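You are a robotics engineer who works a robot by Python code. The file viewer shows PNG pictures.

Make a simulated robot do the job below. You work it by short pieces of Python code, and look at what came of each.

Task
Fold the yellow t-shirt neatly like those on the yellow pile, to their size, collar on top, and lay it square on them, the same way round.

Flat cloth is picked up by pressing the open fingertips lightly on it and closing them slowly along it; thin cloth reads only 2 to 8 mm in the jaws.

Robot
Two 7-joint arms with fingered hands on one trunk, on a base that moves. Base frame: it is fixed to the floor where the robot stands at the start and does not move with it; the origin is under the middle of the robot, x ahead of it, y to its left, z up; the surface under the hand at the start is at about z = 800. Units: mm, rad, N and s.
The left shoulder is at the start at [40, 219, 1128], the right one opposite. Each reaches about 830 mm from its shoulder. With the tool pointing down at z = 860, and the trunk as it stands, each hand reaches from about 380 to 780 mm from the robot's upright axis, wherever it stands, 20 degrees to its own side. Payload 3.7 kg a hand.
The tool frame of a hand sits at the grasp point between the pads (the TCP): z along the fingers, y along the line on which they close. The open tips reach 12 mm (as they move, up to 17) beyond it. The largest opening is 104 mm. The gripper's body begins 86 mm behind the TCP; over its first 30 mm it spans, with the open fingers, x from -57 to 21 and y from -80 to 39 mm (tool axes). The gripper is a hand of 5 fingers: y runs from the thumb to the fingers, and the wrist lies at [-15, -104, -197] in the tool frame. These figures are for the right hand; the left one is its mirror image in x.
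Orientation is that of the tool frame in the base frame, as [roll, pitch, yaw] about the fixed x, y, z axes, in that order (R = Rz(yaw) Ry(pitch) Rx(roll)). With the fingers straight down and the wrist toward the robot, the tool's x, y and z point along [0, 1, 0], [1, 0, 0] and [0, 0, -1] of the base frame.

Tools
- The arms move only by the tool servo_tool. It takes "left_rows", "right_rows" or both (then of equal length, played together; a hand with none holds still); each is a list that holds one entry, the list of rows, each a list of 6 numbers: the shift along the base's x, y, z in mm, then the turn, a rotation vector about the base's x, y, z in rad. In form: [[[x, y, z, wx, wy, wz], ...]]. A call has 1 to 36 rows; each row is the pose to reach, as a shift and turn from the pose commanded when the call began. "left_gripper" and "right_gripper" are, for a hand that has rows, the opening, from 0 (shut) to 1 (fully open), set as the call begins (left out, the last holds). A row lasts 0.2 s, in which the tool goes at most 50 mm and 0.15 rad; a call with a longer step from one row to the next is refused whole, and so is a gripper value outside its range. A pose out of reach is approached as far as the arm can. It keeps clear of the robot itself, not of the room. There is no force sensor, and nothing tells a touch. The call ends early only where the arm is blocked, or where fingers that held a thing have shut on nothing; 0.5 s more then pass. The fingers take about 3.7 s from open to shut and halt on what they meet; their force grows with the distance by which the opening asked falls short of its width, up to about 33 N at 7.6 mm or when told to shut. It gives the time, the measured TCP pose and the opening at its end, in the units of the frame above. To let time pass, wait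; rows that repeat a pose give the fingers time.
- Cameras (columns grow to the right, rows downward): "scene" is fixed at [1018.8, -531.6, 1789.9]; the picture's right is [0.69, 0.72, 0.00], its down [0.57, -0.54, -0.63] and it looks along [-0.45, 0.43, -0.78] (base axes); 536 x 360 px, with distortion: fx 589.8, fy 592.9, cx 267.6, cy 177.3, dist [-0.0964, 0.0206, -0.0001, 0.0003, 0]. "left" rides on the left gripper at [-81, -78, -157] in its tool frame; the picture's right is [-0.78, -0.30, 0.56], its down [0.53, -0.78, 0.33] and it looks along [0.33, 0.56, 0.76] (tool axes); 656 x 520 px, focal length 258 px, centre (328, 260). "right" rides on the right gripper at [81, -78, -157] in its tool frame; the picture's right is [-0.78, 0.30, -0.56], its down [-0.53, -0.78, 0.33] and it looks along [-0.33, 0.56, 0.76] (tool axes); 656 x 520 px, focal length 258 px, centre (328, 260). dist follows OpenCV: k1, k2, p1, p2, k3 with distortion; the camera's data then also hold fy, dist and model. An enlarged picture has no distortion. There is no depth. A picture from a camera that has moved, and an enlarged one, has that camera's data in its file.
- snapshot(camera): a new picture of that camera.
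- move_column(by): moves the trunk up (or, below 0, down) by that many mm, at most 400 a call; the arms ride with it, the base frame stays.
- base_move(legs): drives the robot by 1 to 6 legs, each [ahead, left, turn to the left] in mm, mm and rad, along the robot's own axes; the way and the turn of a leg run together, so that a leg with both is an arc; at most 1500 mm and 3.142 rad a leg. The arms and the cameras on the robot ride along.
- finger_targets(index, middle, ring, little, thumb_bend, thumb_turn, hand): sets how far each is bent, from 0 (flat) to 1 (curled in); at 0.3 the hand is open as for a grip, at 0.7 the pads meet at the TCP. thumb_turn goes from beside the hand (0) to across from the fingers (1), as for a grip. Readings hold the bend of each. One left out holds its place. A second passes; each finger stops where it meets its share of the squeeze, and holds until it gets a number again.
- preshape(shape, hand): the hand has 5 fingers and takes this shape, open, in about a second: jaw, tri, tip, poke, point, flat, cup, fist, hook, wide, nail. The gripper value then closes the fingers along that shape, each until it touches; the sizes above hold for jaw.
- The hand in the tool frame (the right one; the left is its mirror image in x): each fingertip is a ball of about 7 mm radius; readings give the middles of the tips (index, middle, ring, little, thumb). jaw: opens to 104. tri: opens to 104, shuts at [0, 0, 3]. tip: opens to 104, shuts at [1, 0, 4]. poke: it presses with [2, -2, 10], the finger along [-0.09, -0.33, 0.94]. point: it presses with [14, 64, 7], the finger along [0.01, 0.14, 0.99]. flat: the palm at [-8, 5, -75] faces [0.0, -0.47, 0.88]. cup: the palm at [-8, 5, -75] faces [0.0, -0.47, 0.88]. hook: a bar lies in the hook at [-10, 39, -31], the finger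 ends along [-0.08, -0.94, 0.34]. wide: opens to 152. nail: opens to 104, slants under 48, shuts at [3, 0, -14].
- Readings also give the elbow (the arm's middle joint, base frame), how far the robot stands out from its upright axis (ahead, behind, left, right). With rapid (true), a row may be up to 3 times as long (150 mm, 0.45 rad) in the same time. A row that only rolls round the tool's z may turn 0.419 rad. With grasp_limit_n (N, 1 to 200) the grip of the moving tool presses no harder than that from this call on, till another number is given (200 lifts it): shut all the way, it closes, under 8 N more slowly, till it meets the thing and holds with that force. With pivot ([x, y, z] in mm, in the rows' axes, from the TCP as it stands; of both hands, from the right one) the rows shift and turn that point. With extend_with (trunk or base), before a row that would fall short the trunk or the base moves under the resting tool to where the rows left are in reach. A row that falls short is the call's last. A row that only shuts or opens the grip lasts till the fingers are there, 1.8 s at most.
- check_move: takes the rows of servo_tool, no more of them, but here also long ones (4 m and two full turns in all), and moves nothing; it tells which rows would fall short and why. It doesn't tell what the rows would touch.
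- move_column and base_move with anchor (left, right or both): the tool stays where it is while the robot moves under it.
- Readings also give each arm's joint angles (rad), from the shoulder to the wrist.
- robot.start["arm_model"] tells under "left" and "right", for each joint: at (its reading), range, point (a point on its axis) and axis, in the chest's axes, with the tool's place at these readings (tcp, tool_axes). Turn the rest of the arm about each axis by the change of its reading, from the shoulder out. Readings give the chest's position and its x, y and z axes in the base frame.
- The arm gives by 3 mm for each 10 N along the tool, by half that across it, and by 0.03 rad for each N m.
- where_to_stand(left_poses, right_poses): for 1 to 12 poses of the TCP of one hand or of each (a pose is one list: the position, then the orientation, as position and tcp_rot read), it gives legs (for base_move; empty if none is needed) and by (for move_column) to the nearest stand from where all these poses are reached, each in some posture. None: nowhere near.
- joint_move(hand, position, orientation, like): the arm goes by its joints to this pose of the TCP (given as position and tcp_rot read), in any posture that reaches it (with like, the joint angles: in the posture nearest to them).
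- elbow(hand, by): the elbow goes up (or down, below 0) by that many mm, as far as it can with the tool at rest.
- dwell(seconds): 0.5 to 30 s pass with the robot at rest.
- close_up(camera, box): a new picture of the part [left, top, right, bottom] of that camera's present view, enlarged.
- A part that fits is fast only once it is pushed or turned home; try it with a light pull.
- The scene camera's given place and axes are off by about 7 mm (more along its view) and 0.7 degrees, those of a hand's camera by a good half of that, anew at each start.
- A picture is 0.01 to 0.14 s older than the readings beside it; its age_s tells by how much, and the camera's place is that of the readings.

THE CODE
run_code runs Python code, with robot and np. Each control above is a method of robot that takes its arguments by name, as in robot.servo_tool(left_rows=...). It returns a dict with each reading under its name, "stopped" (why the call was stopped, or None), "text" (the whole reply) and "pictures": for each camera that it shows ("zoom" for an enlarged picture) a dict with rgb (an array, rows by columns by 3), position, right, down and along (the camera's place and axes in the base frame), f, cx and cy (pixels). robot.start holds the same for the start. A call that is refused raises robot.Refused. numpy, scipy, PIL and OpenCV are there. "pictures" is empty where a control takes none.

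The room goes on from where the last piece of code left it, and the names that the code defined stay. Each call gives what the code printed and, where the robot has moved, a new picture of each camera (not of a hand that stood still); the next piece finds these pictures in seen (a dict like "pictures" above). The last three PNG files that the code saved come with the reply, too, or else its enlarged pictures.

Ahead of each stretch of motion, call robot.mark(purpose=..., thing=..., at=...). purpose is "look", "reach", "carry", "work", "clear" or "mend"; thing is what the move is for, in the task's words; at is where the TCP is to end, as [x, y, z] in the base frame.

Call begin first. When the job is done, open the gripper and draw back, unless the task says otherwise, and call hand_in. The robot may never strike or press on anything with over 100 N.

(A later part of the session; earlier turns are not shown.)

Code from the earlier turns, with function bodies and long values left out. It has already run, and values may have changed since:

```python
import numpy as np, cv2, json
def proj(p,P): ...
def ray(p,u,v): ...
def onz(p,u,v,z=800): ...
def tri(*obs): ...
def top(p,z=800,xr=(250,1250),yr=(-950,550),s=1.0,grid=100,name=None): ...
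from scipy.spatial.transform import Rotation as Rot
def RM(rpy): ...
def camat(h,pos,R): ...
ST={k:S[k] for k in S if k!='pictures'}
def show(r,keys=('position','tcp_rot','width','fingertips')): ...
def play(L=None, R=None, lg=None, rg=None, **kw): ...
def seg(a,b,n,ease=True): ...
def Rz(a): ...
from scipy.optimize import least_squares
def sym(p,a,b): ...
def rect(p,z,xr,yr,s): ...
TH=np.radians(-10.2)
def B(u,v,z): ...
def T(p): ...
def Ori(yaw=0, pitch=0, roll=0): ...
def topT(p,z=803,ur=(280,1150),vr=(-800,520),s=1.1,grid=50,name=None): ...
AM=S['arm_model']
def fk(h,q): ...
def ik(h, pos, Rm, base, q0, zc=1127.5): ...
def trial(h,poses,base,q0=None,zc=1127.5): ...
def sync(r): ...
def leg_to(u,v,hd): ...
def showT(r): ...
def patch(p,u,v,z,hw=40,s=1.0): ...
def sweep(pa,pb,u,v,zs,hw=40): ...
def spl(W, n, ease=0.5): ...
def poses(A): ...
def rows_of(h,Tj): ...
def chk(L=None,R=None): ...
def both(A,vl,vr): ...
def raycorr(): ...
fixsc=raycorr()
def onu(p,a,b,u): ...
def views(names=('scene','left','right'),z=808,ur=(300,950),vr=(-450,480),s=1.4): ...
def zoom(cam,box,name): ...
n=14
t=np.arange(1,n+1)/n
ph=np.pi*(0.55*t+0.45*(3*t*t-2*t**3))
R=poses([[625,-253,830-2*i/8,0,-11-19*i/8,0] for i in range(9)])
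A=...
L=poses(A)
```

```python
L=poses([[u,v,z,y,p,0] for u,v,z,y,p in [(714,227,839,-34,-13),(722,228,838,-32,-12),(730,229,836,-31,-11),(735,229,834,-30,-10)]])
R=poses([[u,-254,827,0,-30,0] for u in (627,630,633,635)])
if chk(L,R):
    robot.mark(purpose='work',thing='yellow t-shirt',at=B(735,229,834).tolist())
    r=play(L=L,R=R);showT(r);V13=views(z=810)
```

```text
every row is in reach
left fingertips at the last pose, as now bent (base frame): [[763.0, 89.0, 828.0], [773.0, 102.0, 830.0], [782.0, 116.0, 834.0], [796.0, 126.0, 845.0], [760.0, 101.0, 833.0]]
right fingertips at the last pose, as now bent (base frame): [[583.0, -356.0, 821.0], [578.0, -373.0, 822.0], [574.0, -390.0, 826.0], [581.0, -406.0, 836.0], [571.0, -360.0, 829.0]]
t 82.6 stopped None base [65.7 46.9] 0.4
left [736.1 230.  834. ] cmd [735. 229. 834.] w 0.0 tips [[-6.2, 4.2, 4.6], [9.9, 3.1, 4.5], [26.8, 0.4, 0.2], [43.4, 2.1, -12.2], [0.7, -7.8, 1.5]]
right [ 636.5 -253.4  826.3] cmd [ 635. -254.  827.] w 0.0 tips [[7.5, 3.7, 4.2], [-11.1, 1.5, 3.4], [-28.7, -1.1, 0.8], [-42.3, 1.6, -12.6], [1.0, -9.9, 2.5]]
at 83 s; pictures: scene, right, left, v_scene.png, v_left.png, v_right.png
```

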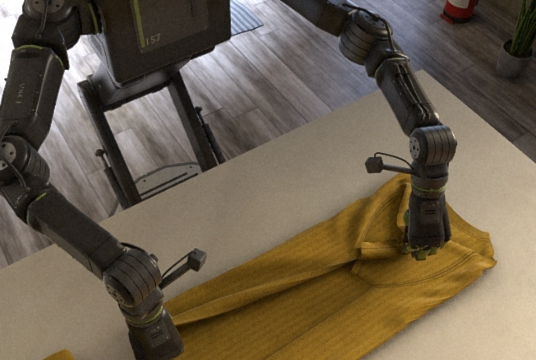

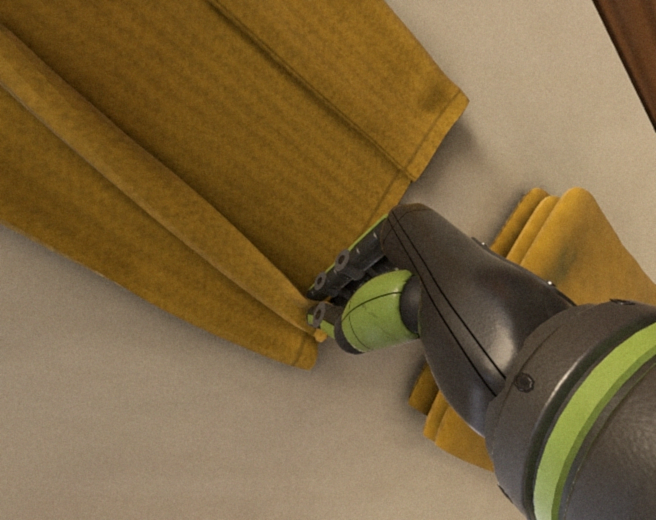

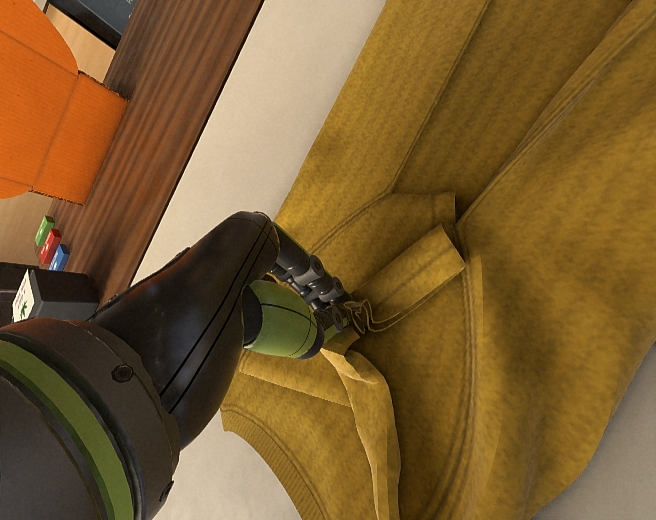

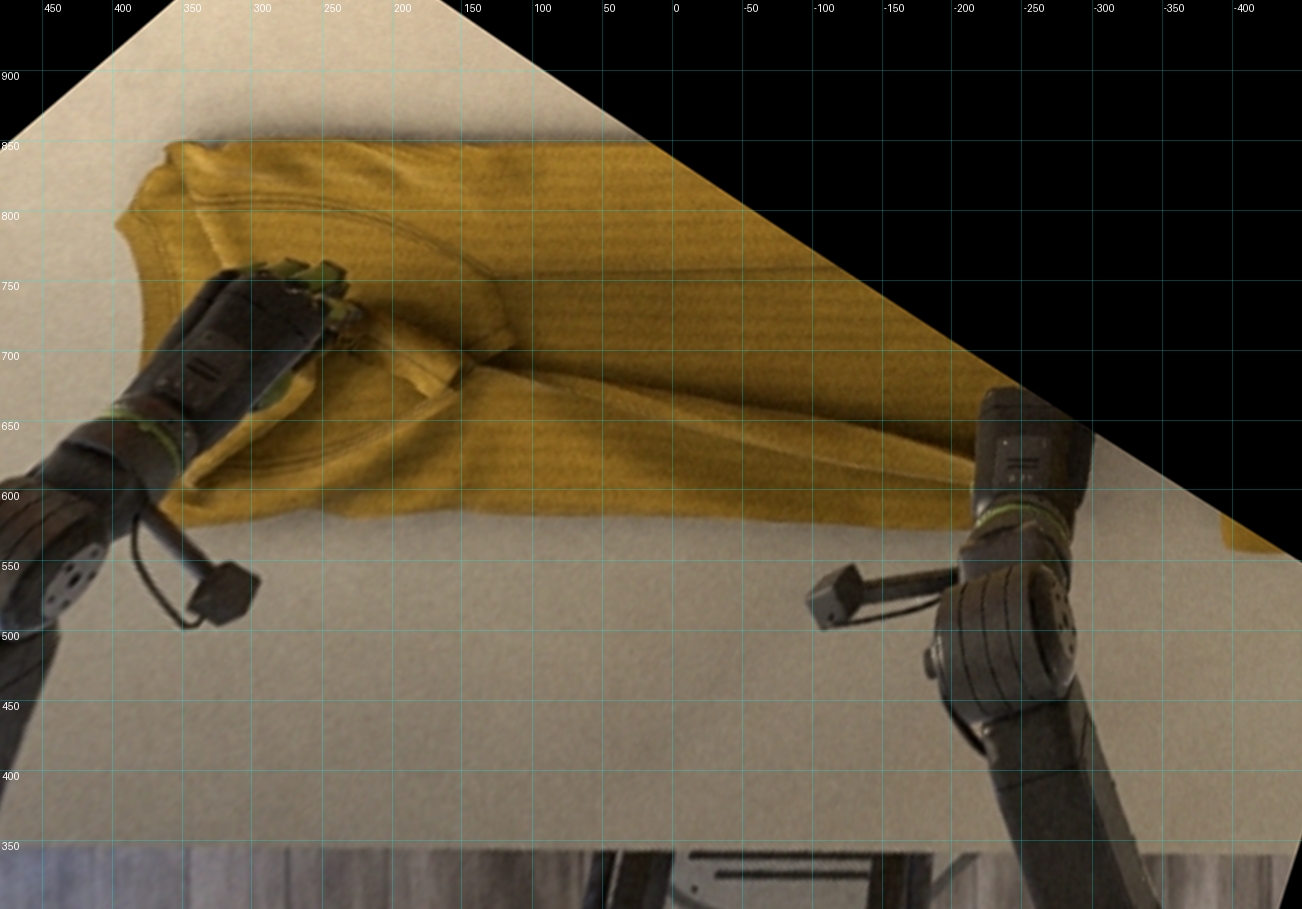

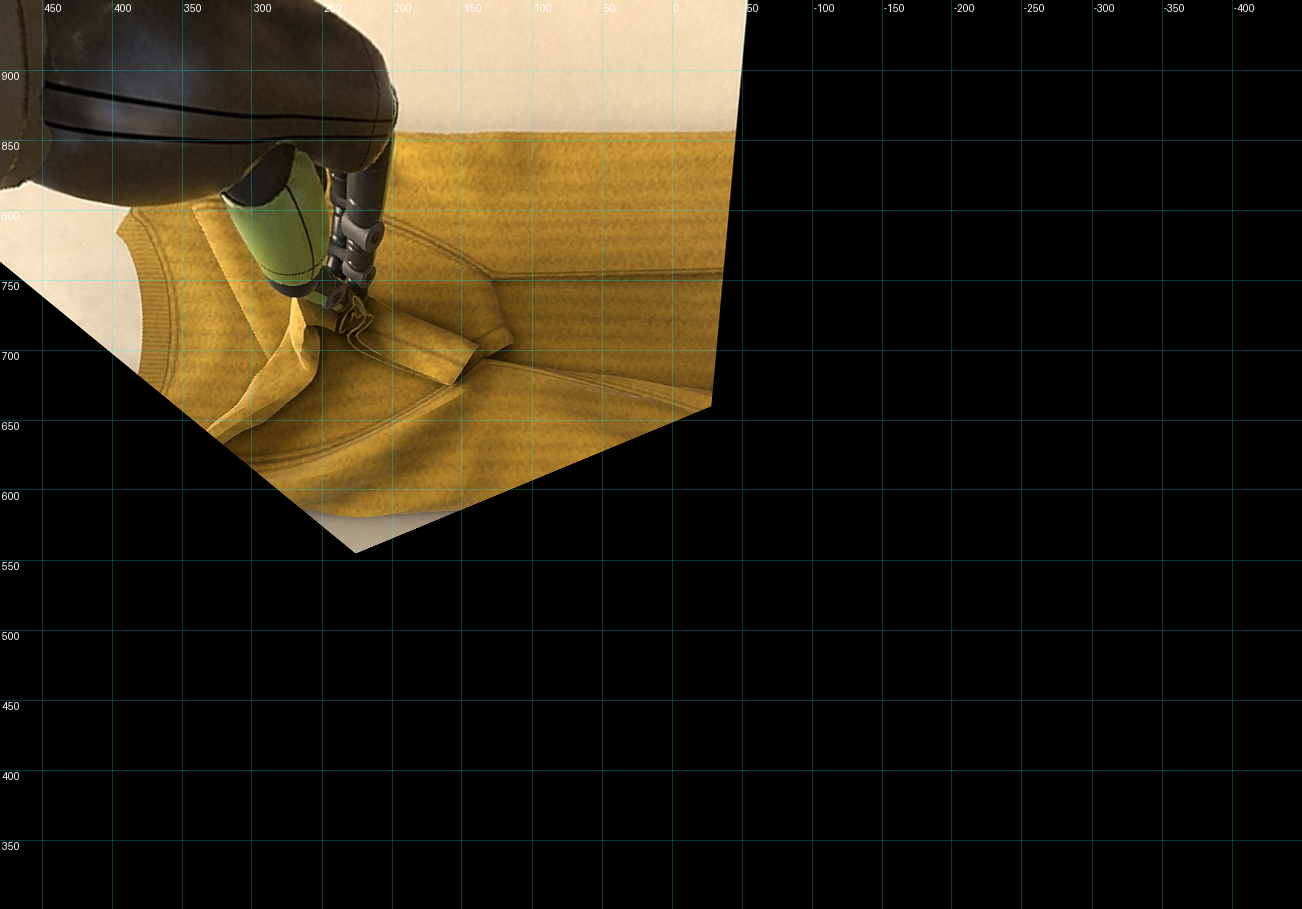

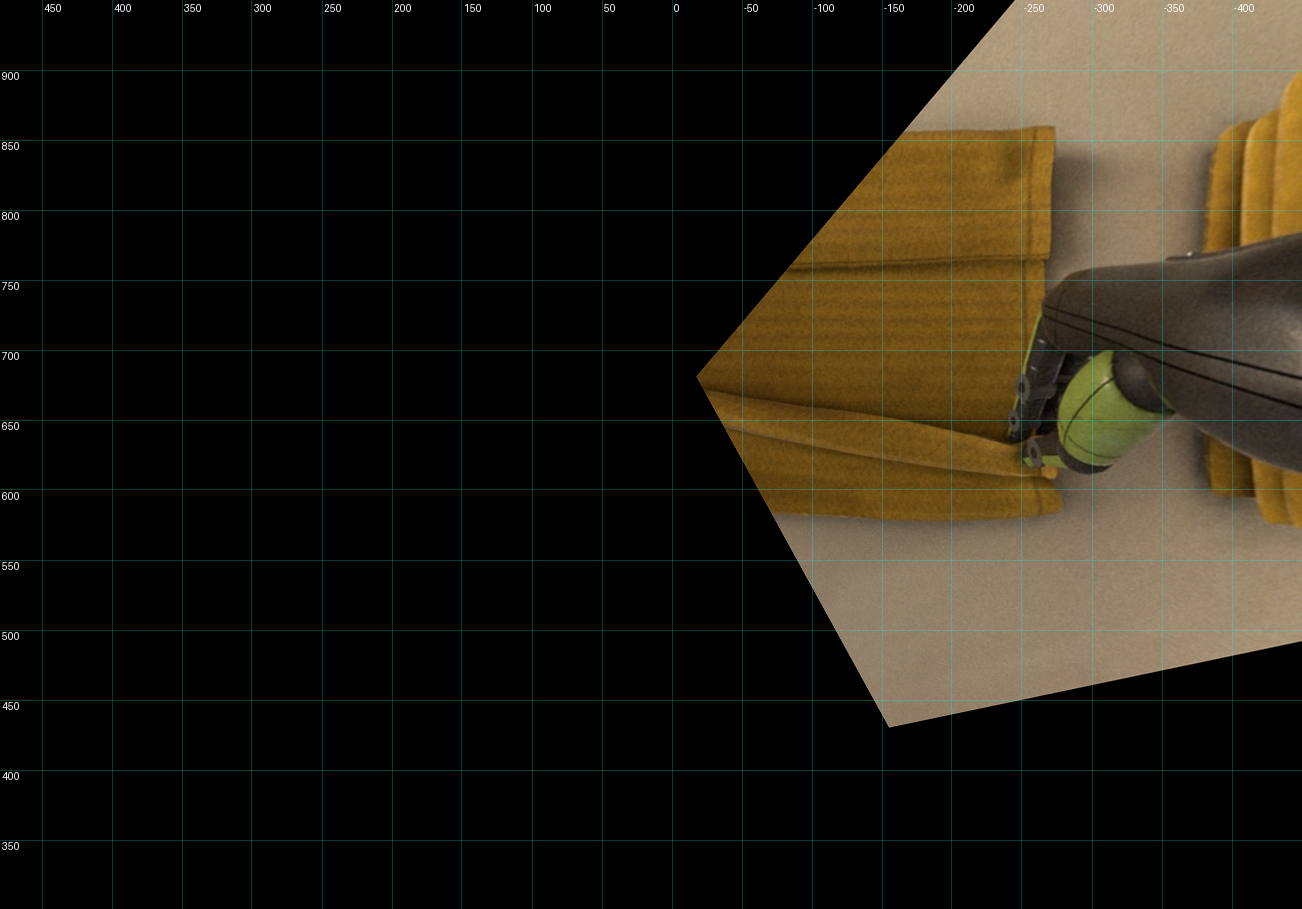

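```python
robot.mark(purpose='clear',thing='yellow t-shirt',at=B(700,240,940).tolist())
R=poses([[u,-254,z,0,p,0] for u,z,p in [(635,827,-26),(636,827,-21),(638,826,-16),(642,825,-11),(650,824,-7),(662,823,-4),(676,823,-2),(690,823,0),(704,824,0),(714,830,0),(718,850,0),(715,880,0),(708,912,0),(700,935,0)]])
L=poses([[u,v,z,-30,p,0] for u,v,z,p in [(735,229,834,-10),(735,229,834,-8),(736,229,833,-6),(739,230,832,-4),(745,232,831,-2),(753,235,830,0),(762,238,830,2),(771,241,830,4),(779,244,832,6),(783,246,840,8),(778,246,862,7),(760,245,892,5),(732,243,920,2),(705,240,940,0)]])
if chk(L,R):
    r=play(L=L,R=R,lg=0.35,rg=0.35);showT(r);V14=views(z=810)
```

```text
every row is in reach
left fingertips at the last pose, as now bent (base frame): [[736.0, 104.0, 935.0], [746.0, 118.0, 936.0], [754.0, 133.0, 940.0], [766.0, 144.0, 952.0], [732.0, 117.0, 938.0]]
right fingertips at the last pose, as now bent (base frame): [[649.0, -368.0, 930.0], [644.0, -385.0, 930.0], [639.0, -402.0, 933.0], [639.0, -417.0, 946.0], [635.0, -372.0, 931.0]]
t 86.1 stopped None base [65.7 46.9] 0.4
left [706.2 241.  940.2] cmd [705. 240. 940.] w 38.8 tips [[-6.0, 26.4, 4.1], [10.7, 26.2, 4.4], [26.7, 26.2, -0.6], [42.6, 28.1, -12.1], [0.3, -27.0, 2.2]]
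right [ 701.7 -254.2  934.3] cmd [ 700. -254.  935.] w 35.3 tips [[6.1, 26.1, 3.0], [-11.1, 25.3, 4.2], [-27.7, 25.0, -0.5], [-42.7, 28.1, -12.0], [-1.2, -26.1, 2.2]]
at 86 s; pictures: scene, right, left, v_scene.png, v_left.png, v_right.png
```

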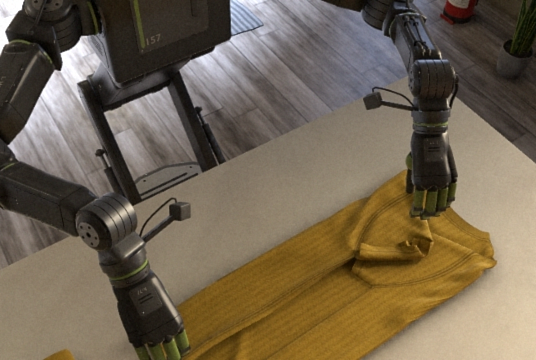

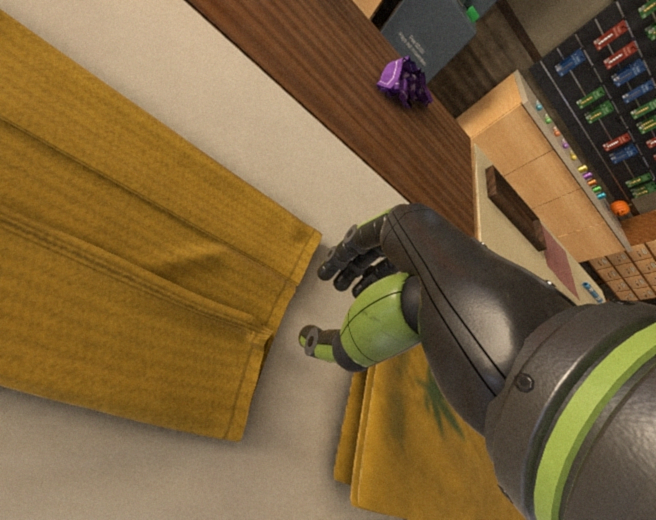

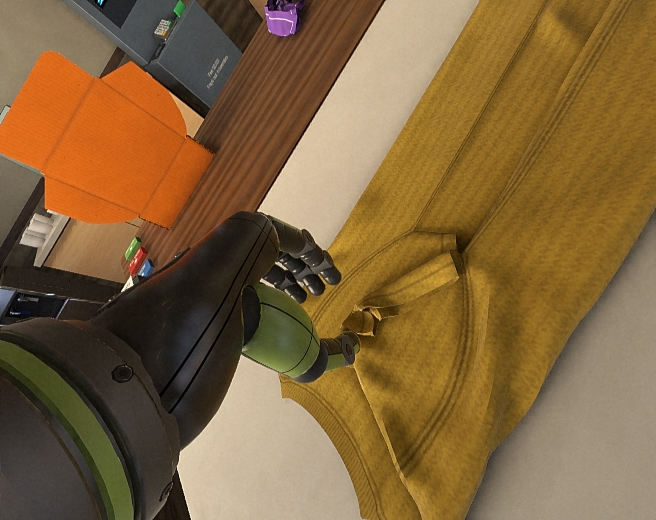

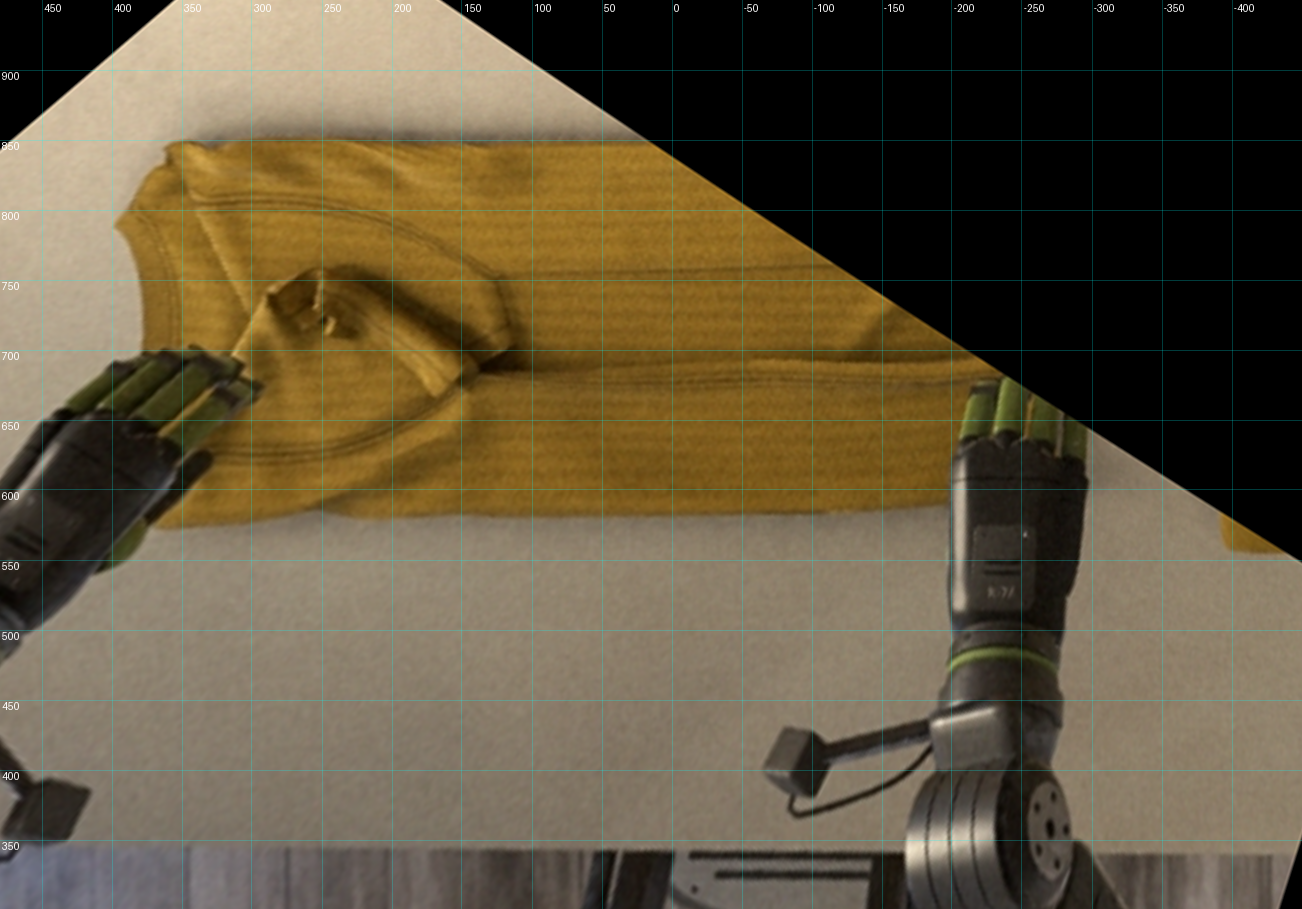

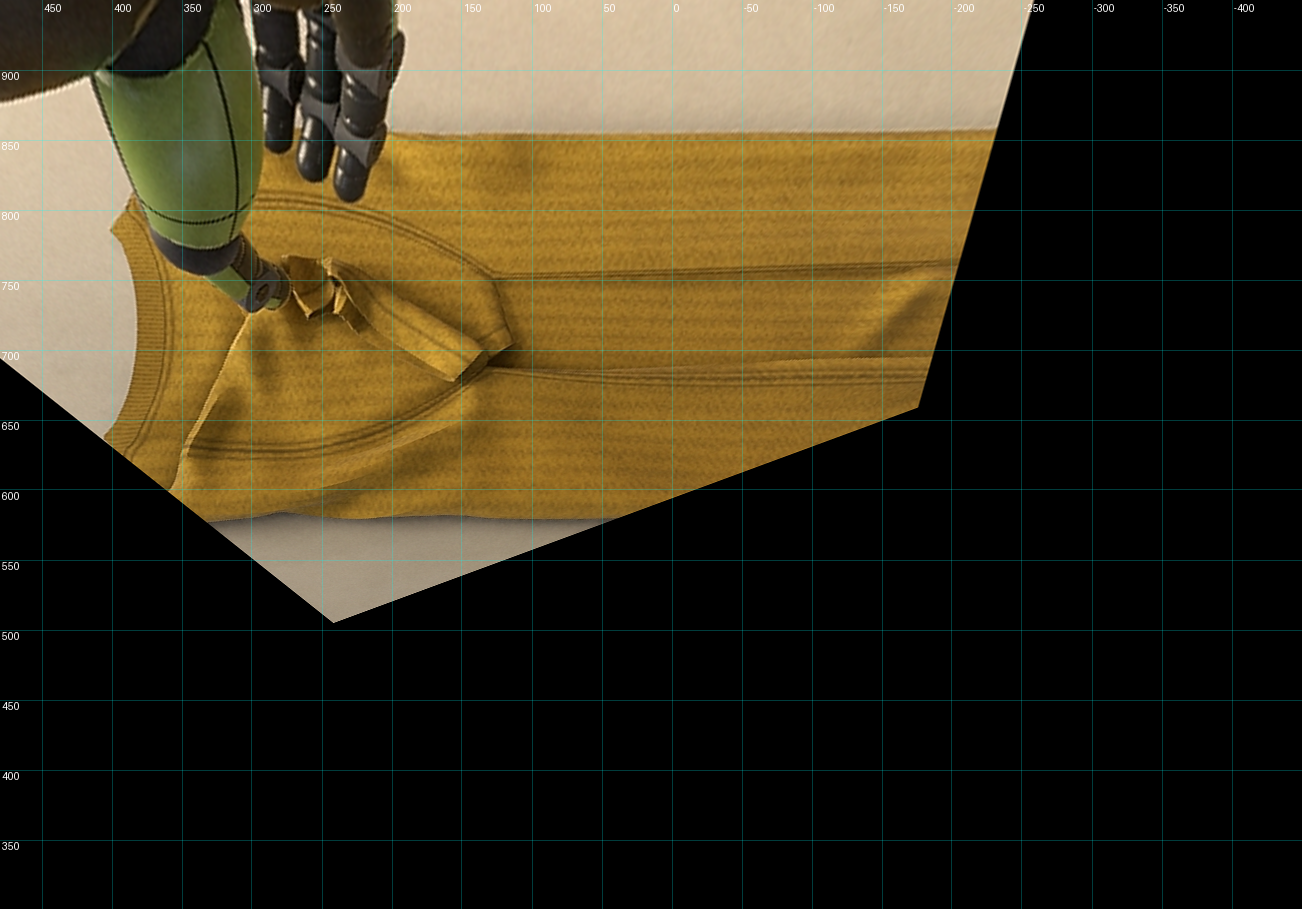

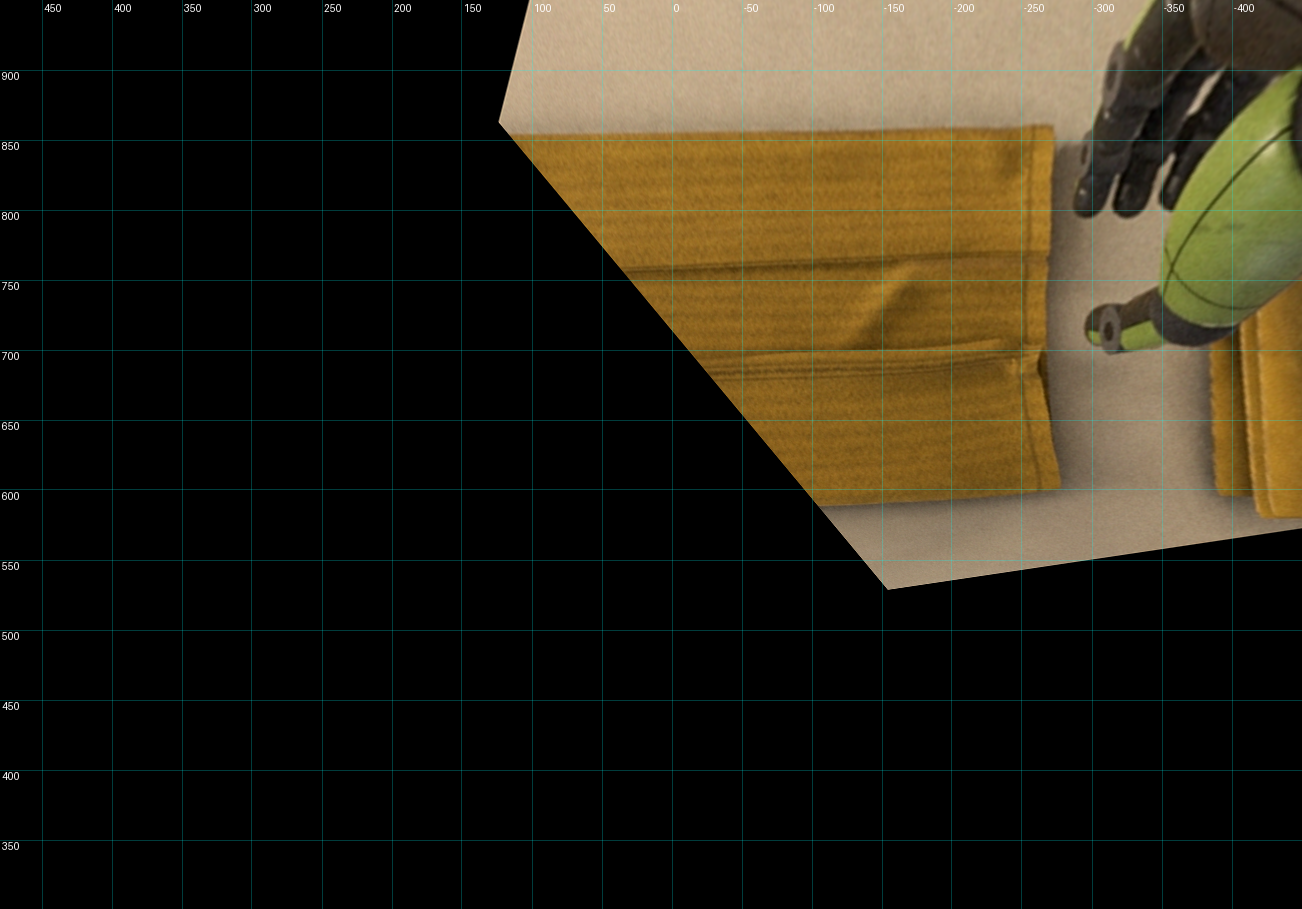

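```python
za=zoom('left',[320,220,500,400],'a.png');zb=fixsc(zoom('scene',[340,205,450,290],'b.png'));zc_=zoom('right',[150,200,360,450],'c.png')
```

```text
at 86 s; pictures: a.png, b.png, c.png
```

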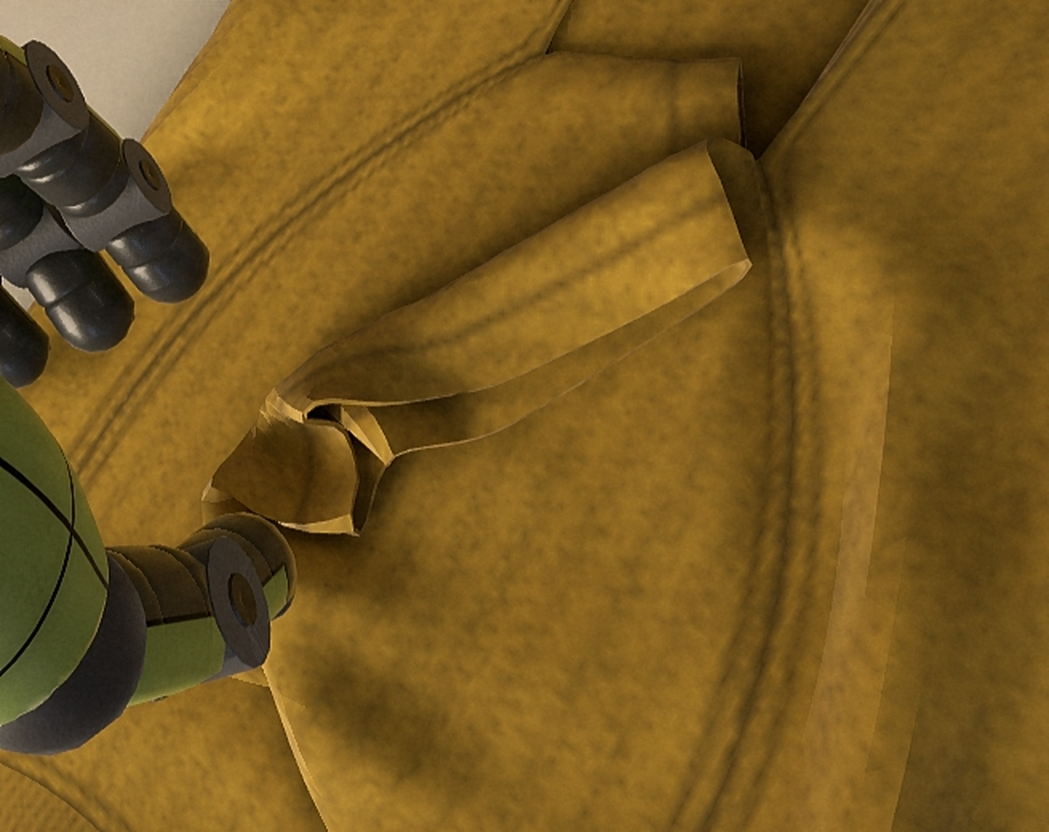

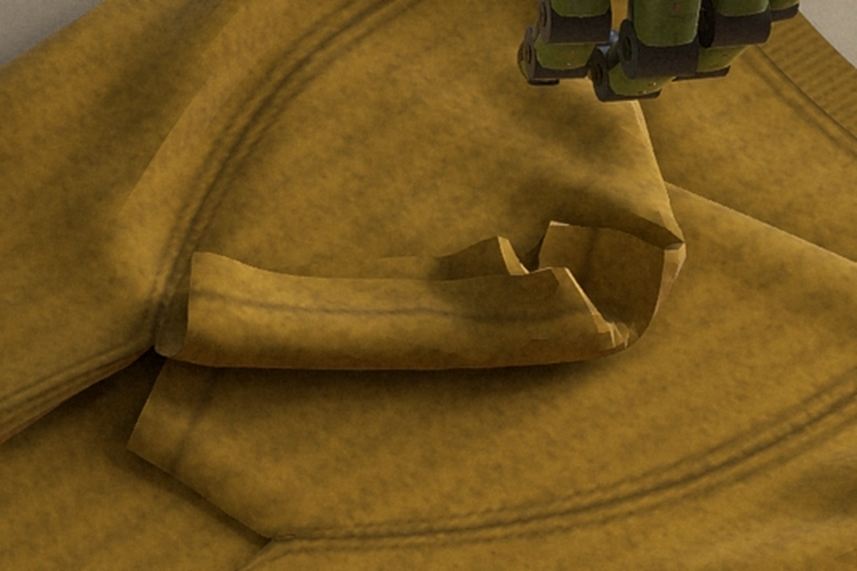

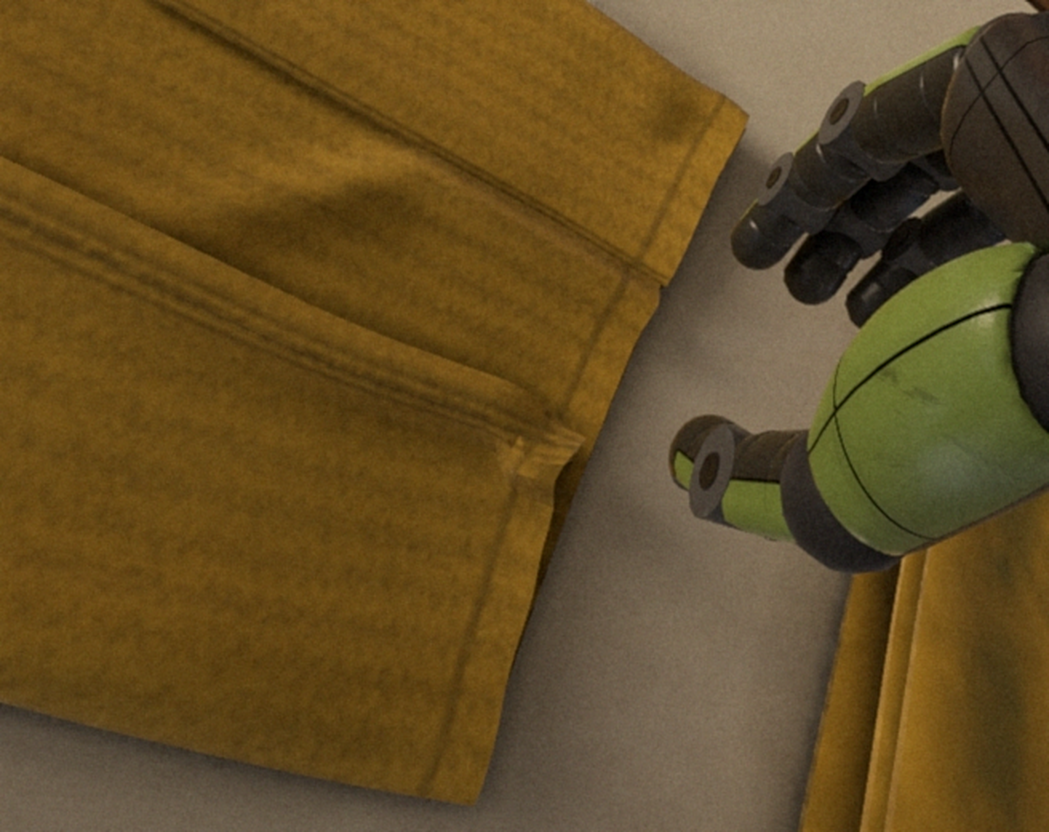

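```python
for n,pa,pb in (('low corner',(751,264),(193,254)),('armpit',(757,160),(156,347)),('inner peak',(393,457),(498,238)),('tip',(358,534),(551,222)),('outer peak',(305,412),(566,268)),('A armpit',(548,52),(270,541)),('A corner',(740,59),(128,447))):
    X,e=tri((za,pa[0]/1.6,pa[1]/1.6),(zb,pb[0]/1.6,pb[1]/1.6));print(n,T(X).round(),e)
for px in ((560,320),(560,395),(500,270),(550,500)): print(px,[T(onz(za,px[0]/1.6,px[1]/1.6,z)).round() for z in (812,830)])
```

```text
low corner [674. 159. 825.] [0.3, 0.3]
armpit [688. 136. 815.] [0.8, 0.8]
inner peak [718. 237. 826.] [0.7, 0.7]
tip [719. 259. 817.] [0.5, 0.5]
outer peak [740. 240. 835.] [0.1, 0.1]
A armpit [751. 127. 806.] [0.4, 0.4]
A corner [706. 112. 807.] [0.8, 0.8]
(560, 320) [array([707., 189., 812.]), array([700., 190., 830.])]
(560, 395) [array([698., 204., 812.]), array([691., 204., 830.])]
(500, 270) [array([727., 185., 812.]), array([719., 186., 830.])]
(550, 500) [array([687., 226., 812.]), array([681., 225., 830.])]
at 86 s; pictures: none, as the robot has not moved
```

```python
robot.mark(purpose='mend',thing='yellow t-shirt',at=B(790,163,900).tolist())
d=np.array([0.87,-0.49]);p0=np.array([716,206.])
W=[[706,228,912,-30,5,0],[711,214,878,-30,11,0],[714,208,850,-30,14,0],[*p0,834,-30,15,0]]
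for s_,z in [(8,833),(19,834),(31,838),(44,843),(57,844),(70,840),(83,836),(95,835),(101,845),(98,872),(85,905)]:
    W.append([*(p0+s_*d),z,-30,15+3*s_/100,0])
L=poses(W)
if chk(L=L):
    r=play(L=L,lg=0.5);showT(r);V15=views(('scene','left'),z=810);zb=fixsc(zoom('scene',[320,170,500,310],'b.png'))
```

```text
every row is in reach
left fingertips at the last pose, as now bent (base frame): [[823.0, 1.0, 909.0], [834.0, 14.0, 909.0], [844.0, 28.0, 913.0], [852.0, 40.0, 925.0], [788.0, 38.0, 894.0]]
t 89.6 stopped None base [65.6 47. ] 0.4
left [790.1 165.1 904.7] cmd [789.9 164.3 905. ] w 50.8 tips [[-6.1, 32.8, 4.0], [11.4, 33.1, 3.6], [27.9, 34.0, -0.5], [42.3, 35.5, -11.6], [-0.4, -33.1, 3.5]]
right [ 700.9 -254.2  934.3] cmd [ 700. -254.  935.] w 35.3 tips [[6.1, 26.1, 3.0], [-11.1, 25.3, 4.2], [-27.7, 25.0, -0.5], [-42.7, 28.1, -12.0], [-1.2, -26.1, 2.2]]
at 90 s; pictures: scene, left, v_scene.png, v_left.png, b.png
```

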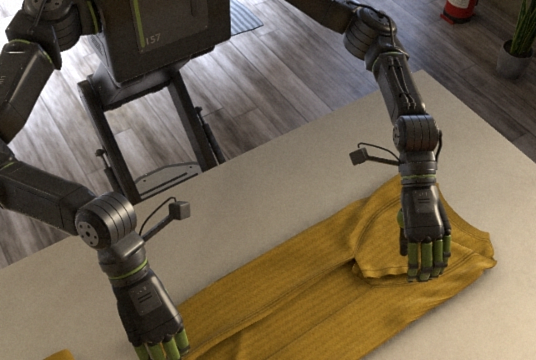

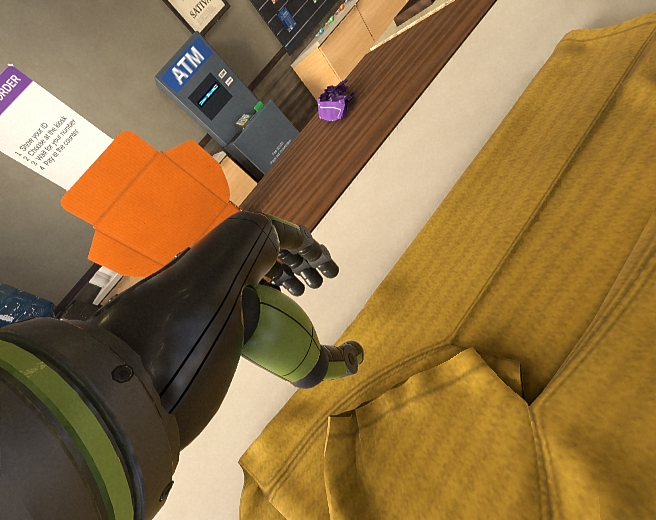

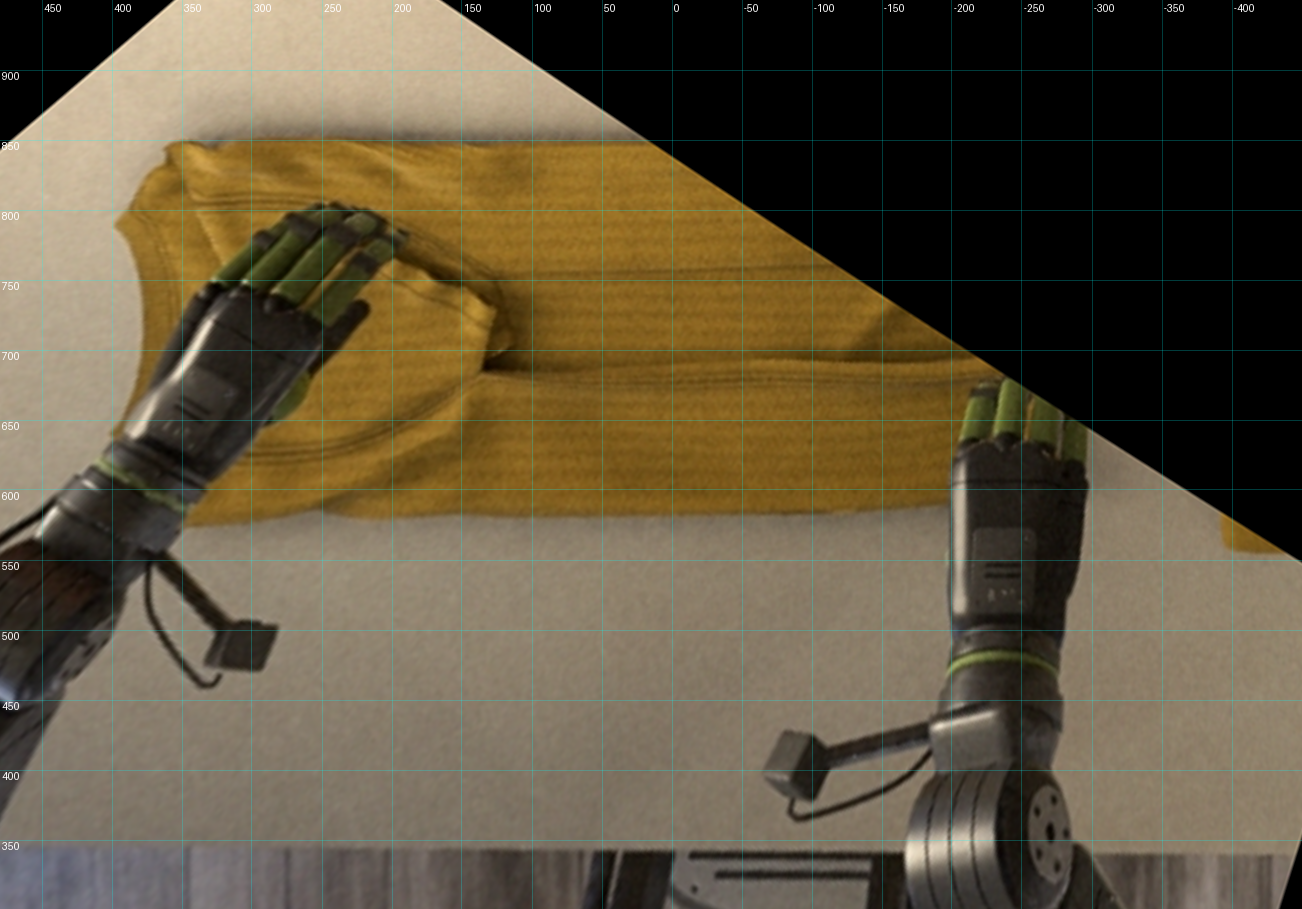

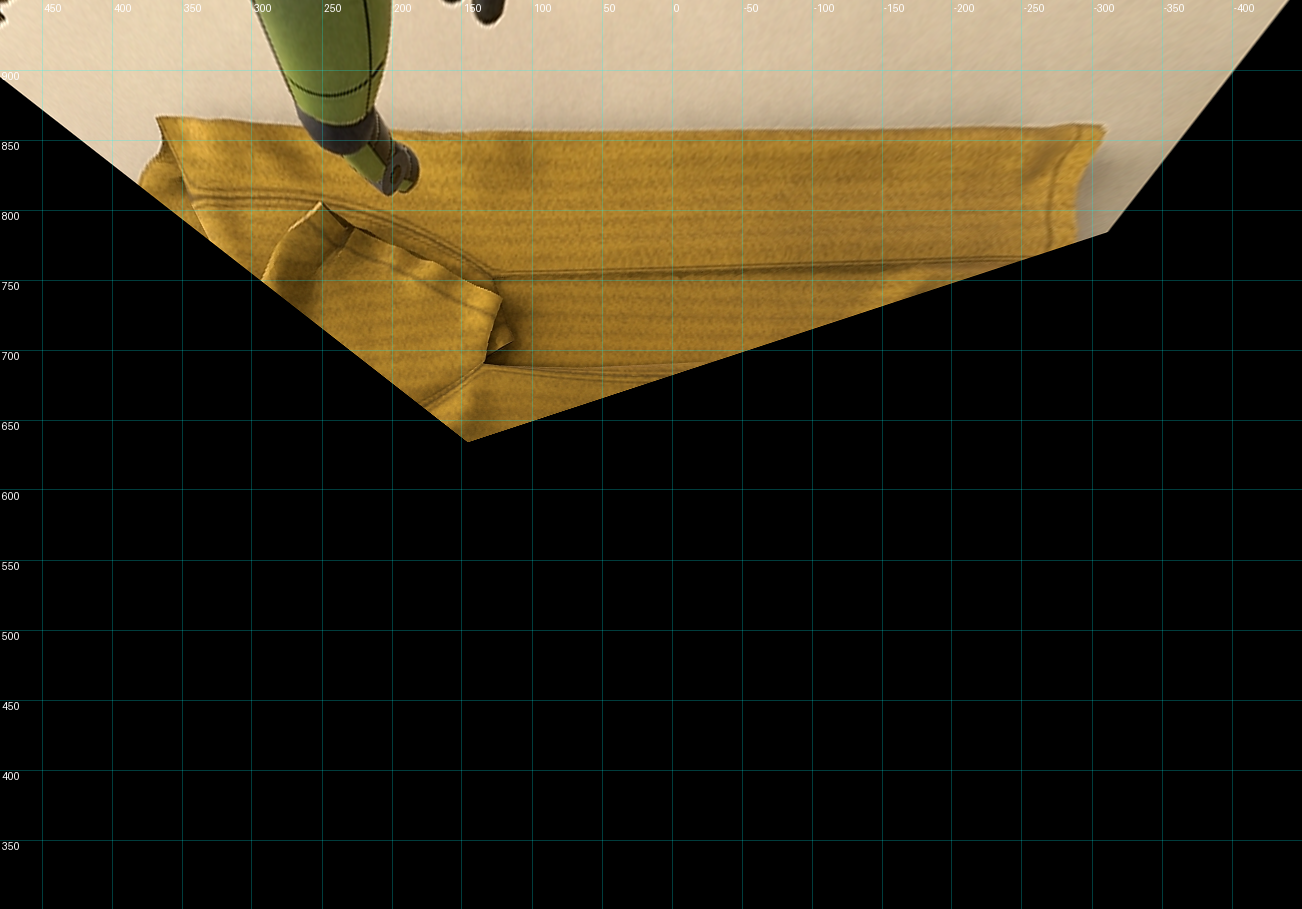

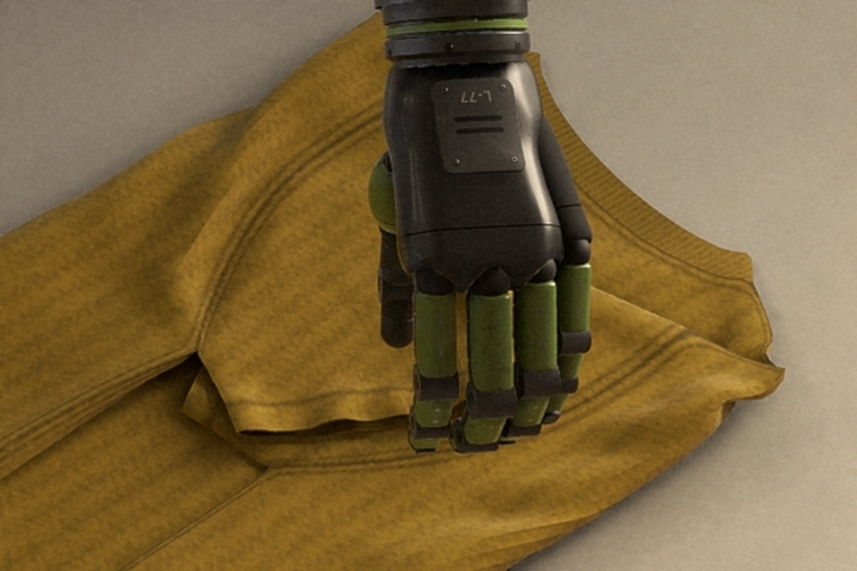

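```python
qL0=np.array(ST['left_joint angles']);qR0=np.array(ST['right_joint angles']);print(qL0,qR0)
def okik(h,p,o,base,q0):
    q,ep,er,el=ik(h,B(*p),Ori(*o),base,q0)
    return (ep<1 and er<0.5 and q[3]>0.35),q,el
for ub,hd in ((200,-35),(200,-50),(230,-35),(230,-50),(230,-62)):
    base=(ub,0,hd);print('base',base)
    for nm,h,u,z,o,q0 in (('L grasp','left',835,815,(-92,0,0),qL0),('R grasp','right',605,815,(-70,0,0),qR0),('L high','left',835,1050,(-92,10,0),qL0),('R high','right',605,1050,(-70,10,0),qR0),('L rel','left',835,880,(-90,-35,0),qL0),('R rel','right',605,880,(-80,-35,0),qR0)):
        vs=[v for v in range(-600,301,50) if okik(h,(u,v,z),o,base,q0)[0]]
        print('  ',nm,(min(vs),max(vs),len(vs)) if vs else None)
```

```text
[ 1.295  0.415 -1.203  0.97   1.255 -0.679 -0.044] [ 1.354  0.82  -1.19   1.356 -2.077  1.182 -2.611]
base (200, 0, -35)
   L grasp (-250, 300, 12)
   R grasp (-600, -100, 11)
   L high (-300, 300, 13)
   R high (-600, -150, 10)
   L rel (-150, 300, 10)
   R rel (-500, 0, 11)
base (200, 0, -50)
   L grasp (-350, 300, 14)
   R grasp (-550, -200, 8)
   L high (-400, 300, 15)
   R high (-600, -250, 8)
   L rel (-250, 300, 12)
   R rel (-400, -150, 6)
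base (230, 0, -35)
   L grasp (-300, 300, 13)
   R grasp (-600, -100, 11)
   L high (-350, 300, 14)
   R high (-600, -150, 10)
   L rel (-200, 300, 11)
   R rel (-550, 0, 12)
base (230, 0, -50)
   L grasp (-400, 300, 15)
   R grasp (-600, -200, 9)
   L high (-400, 300, 15)
   R high (-600, -200, 9)
   L rel (-250, 300, 12)
   R rel (-450, -100, 8)
base (230, 0, -62)
   L grasp (-450, 300, 16)
   R grasp (-550, -300, 6)
   L high (-500, 300, 17)
   R high (-600, -300, 7)
   L rel (-350, 300, 14)
   R rel (-350, -250, 3)
at 90 s; pictures: none, as the robot has not moved
```

```python
def pathik(h,W,base,q0,verbose=False):
    q=np.array(q0);bad=[]
    for i,a in enumerate(W):
        q,ep,er,el=ik(h,B(*a[:3]),Ori(*a[3:6]),base,q)
        if ep>1 or er>0.5 or q[3]<0.3: bad.append(i)
        if verbose: print(h,np.round(a),round(ep,1),q.round(2),el.round())
    return bad,q
qRs=np.array([1.2,1.0,-1.1,1.9,-1.9,1.1,-1.2]);qLs=np.array([1.3,0.6,-1.2,1.2,1.5,-1.0,-0.8])
for ub,hd in ((200,0),(200,-15),(200,-30),(240,-15),(240,-30)):
    base=(ub,0,hd);print('base',base)
    for nm,h,u,z,o,q0 in (('L grasp','left',835,815,(-90,0,0),qLs),('R grasp','right',605,815,(90,0,0),qRs),('R grasp70','right',605,815,(70,0,0),qRs),('L high','left',835,1020,(-90,0,0),qLs),('R high','right',605,1020,(80,0,0),qRs),('L rel','left',835,880,(-90,-35,0),qLs),('R rel','right',605,880,(85,30,0),qRs)):
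        vs=[v for v in range(-500,451,50) if okik(h,(u,v,z),o,base,q0)[0]]
        print('  ',nm,(min(vs),max(vs),len(vs)) if vs else None)
```

```text
base (200, 0, 0)
   L grasp None
   R grasp (-450, -400, 2)
   R grasp70 (-500, 250, 10)
   L high None
   R high (-500, -500, 1)
   L rel None
   R rel (-400, 350, 12)
base (200, 0, -15)
   L grasp (-100, 300, 9)
   R grasp (50, 50, 1)
   R grasp70 (100, 150, 2)
   L high (-100, 300, 9)
   R high (-50, -50, 1)
   L rel (0, 450, 10)
   R rel (-450, 250, 11)
base (200, 0, -30)
   L grasp (-250, 350, 13)
   R grasp None
   R grasp70 (-100, -100, 1)
   L high (-250, 350, 13)
   R high (-100, 0, 3)
   L rel (-100, 450, 12)
   R rel (-350, 150, 11)
base (240, 0, -15)
   L grasp (-200, 400, 13)
   R grasp (0, 50, 2)
   R grasp70 (-50, 200, 6)
   L high (-200, 400, 13)
   R high None
   L rel (-50, 450, 11)
   R rel (-150, 250, 9)
base (240, 0, -30)
   L grasp (-300, 400, 15)
   R grasp (-50, -50, 1)
   R grasp70 (-100, -100, 1)
   L high (-300, 400, 15)
   R high (-150, -50, 3)
   L rel (-150, 450, 13)
   R rel (-250, 150, 9)
at 90 s; pictures: none, as the robot has not moved
```

```python
import time
def ik2(h,p,o,base,seeds,w=0.05):
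    Rb=Rz(TH+np.radians(base[2]));pc=B(base[0],base[1],1127.5)+Rb@np.array([4,0,0])
    P=Rb.T@(B(*p)-pc);M=Rb.T@Ori(*o);rg=np.array(AM[h]['range']);lo,hi=rg[:,0]+.06,rg[:,1]-.06
    best=None
    for q0 in seeds:
        q0=np.clip(q0,lo+1e-3,hi-1e-3)
        def f(q):
            a,b_,_=fk(h,q);return np.r_[(a-P),200*Rot.from_matrix(b_@M.T).as_rotvec(),w*(q-q0)]
        s=least_squares(f,q0,bounds=(lo,hi),max_nfev=40);e=np.linalg.norm(s.fun[:6])
        if best is None or e<best[0]:best=(e,s.x)
        if e<0.5:break
    return best
t0=time.time()
for yaw in (0,30,60,90):
    q=qR0
    for v in (-200,0,200):
        e,q=ik2('right',(605,v,815),(yaw,0,0),(220,0,-20),[q,qRs,np.array([1.3,1.6,-1.4,2.2,-2.3,0.7,-1.0]),np.array([1.3,1.6,-1.4,2.2,0.8,-0.7,2.0])])
        print(yaw,v,round(e,1),q.round(2))
print(time.time()-t0)
```

```text
0 -200 0.0 [ 1.09  0.64 -1.45  2.11 -2.57  1.32 -2.  ]
0 0 0.0 [ 1.13  0.02 -1.6   1.87 -2.65  1.6  -1.7 ]
0 200 55.0 [ 0.93 -0.34 -1.57  1.54  0.3  -1.46  1.42]
30 -200 0.0 [ 1.11  0.74 -1.42  2.01 -2.22  0.97 -2.68]
30 0 0.0 [ 1.09  0.16 -1.51  1.89 -2.5   1.26 -2.28]
30 200 25.0 [ 1.02 -0.34 -1.57  1.48  0.51 -1.22  0.97]
60 -200 0.0 [ 1.71  0.62 -2.15  1.82  1.89 -0.45 -0.47]
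60 0 0.0 [ 1.54  0.16 -1.93  1.77  1.21 -0.61  0.41]
60 200 10.5 [ 1.12 -0.34 -1.57  1.35  0.92 -0.97  0.34]
90 -200 0.0 [ 1.77  0.45 -2.27  1.58 -0.54  0.72  1.65]
90 0 0.0 [ 1.66  0.05 -2.07  1.54 -0.91  0.56  2.27]
90 200 20.0 [ 1.18 -0.34 -1.57  1.2   1.45 -0.9  -0.46]
1.21346116065979
at 90 s; pictures: none, as the robot has not moved
```

```python
def basenow():
    x,y,th=ST['robot x, y, heading'];return np.array([x,y,0.]),th
def tonow(Tj,base):
    p0,th0=basenow();pc=B(base[0],base[1],0);Q=Rz(th0-(TH+np.radians(base[2])))
    return [(p0+Q@(p-pc),Q@M) for p,M in Tj]
def chkat(base,L,R):
    t=robot.check_move(left_rows=rows_of('left',tonow(poses(L),base)),right_rows=rows_of('right',tonow(poses(R),base)))['text']
    return ' | '.join(x[:170] for x in t.split('\n') if 'fingertips' not in x)
for base0 in ((210,-25),(210,-35),(240,-35),(210,-45)):
  for vb in (-60,-130,-200):
    base=(base0[0],vb,base0[1])
    L=[[835,-245,930,-90,0,0],[835,-245,815,-90,0,0],[835,-330,1000,-90,0,0],[835,-380,870,-90,0,0]]
    R=[[620,-245,930,-55,0,0],[620,-245,815,-55,0,0],[620,-330,1000,-55,0,0],[620,-380,870,-55,0,0]]
    print(base,chkat(base,L,R))
```

```text
(210, -60, -25) left hand would fall short: row 3, 4 (row 3: the arm is stretched; short by 36.0 mm and 0.0 rad; no clear posture reaches the last pose from here; it does with the base 1
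(210, -130, -25) every row is in reach
(210, -200, -25) every row is in reach
(210, -60, -35) every row is in reach
(210, -130, -35) every row is in reach
(210, -200, -35) right hand would fall short: row 1, 2 (row 1: joint 2 at its end (1 is at the shoulder); short by 7.0 mm and 0.0 rad; another posture of the arm reaches the last pose; wi
(240, -60, -35) every row is in reach
(240, -130, -35) every row is in reach
(240, -200, -35) every row is in reach
(210, -60, -45) every row is in reach
(210, -130, -45) every row is in reach
(210, -200, -45) right hand would fall short: row 1, 2, 3 (row 1: joint 2 at its end (1 is at the shoulder); short by 58.0 mm and 0.017 rad; another posture of the arm reaches the last po
at 90 s; pictures: scene
```

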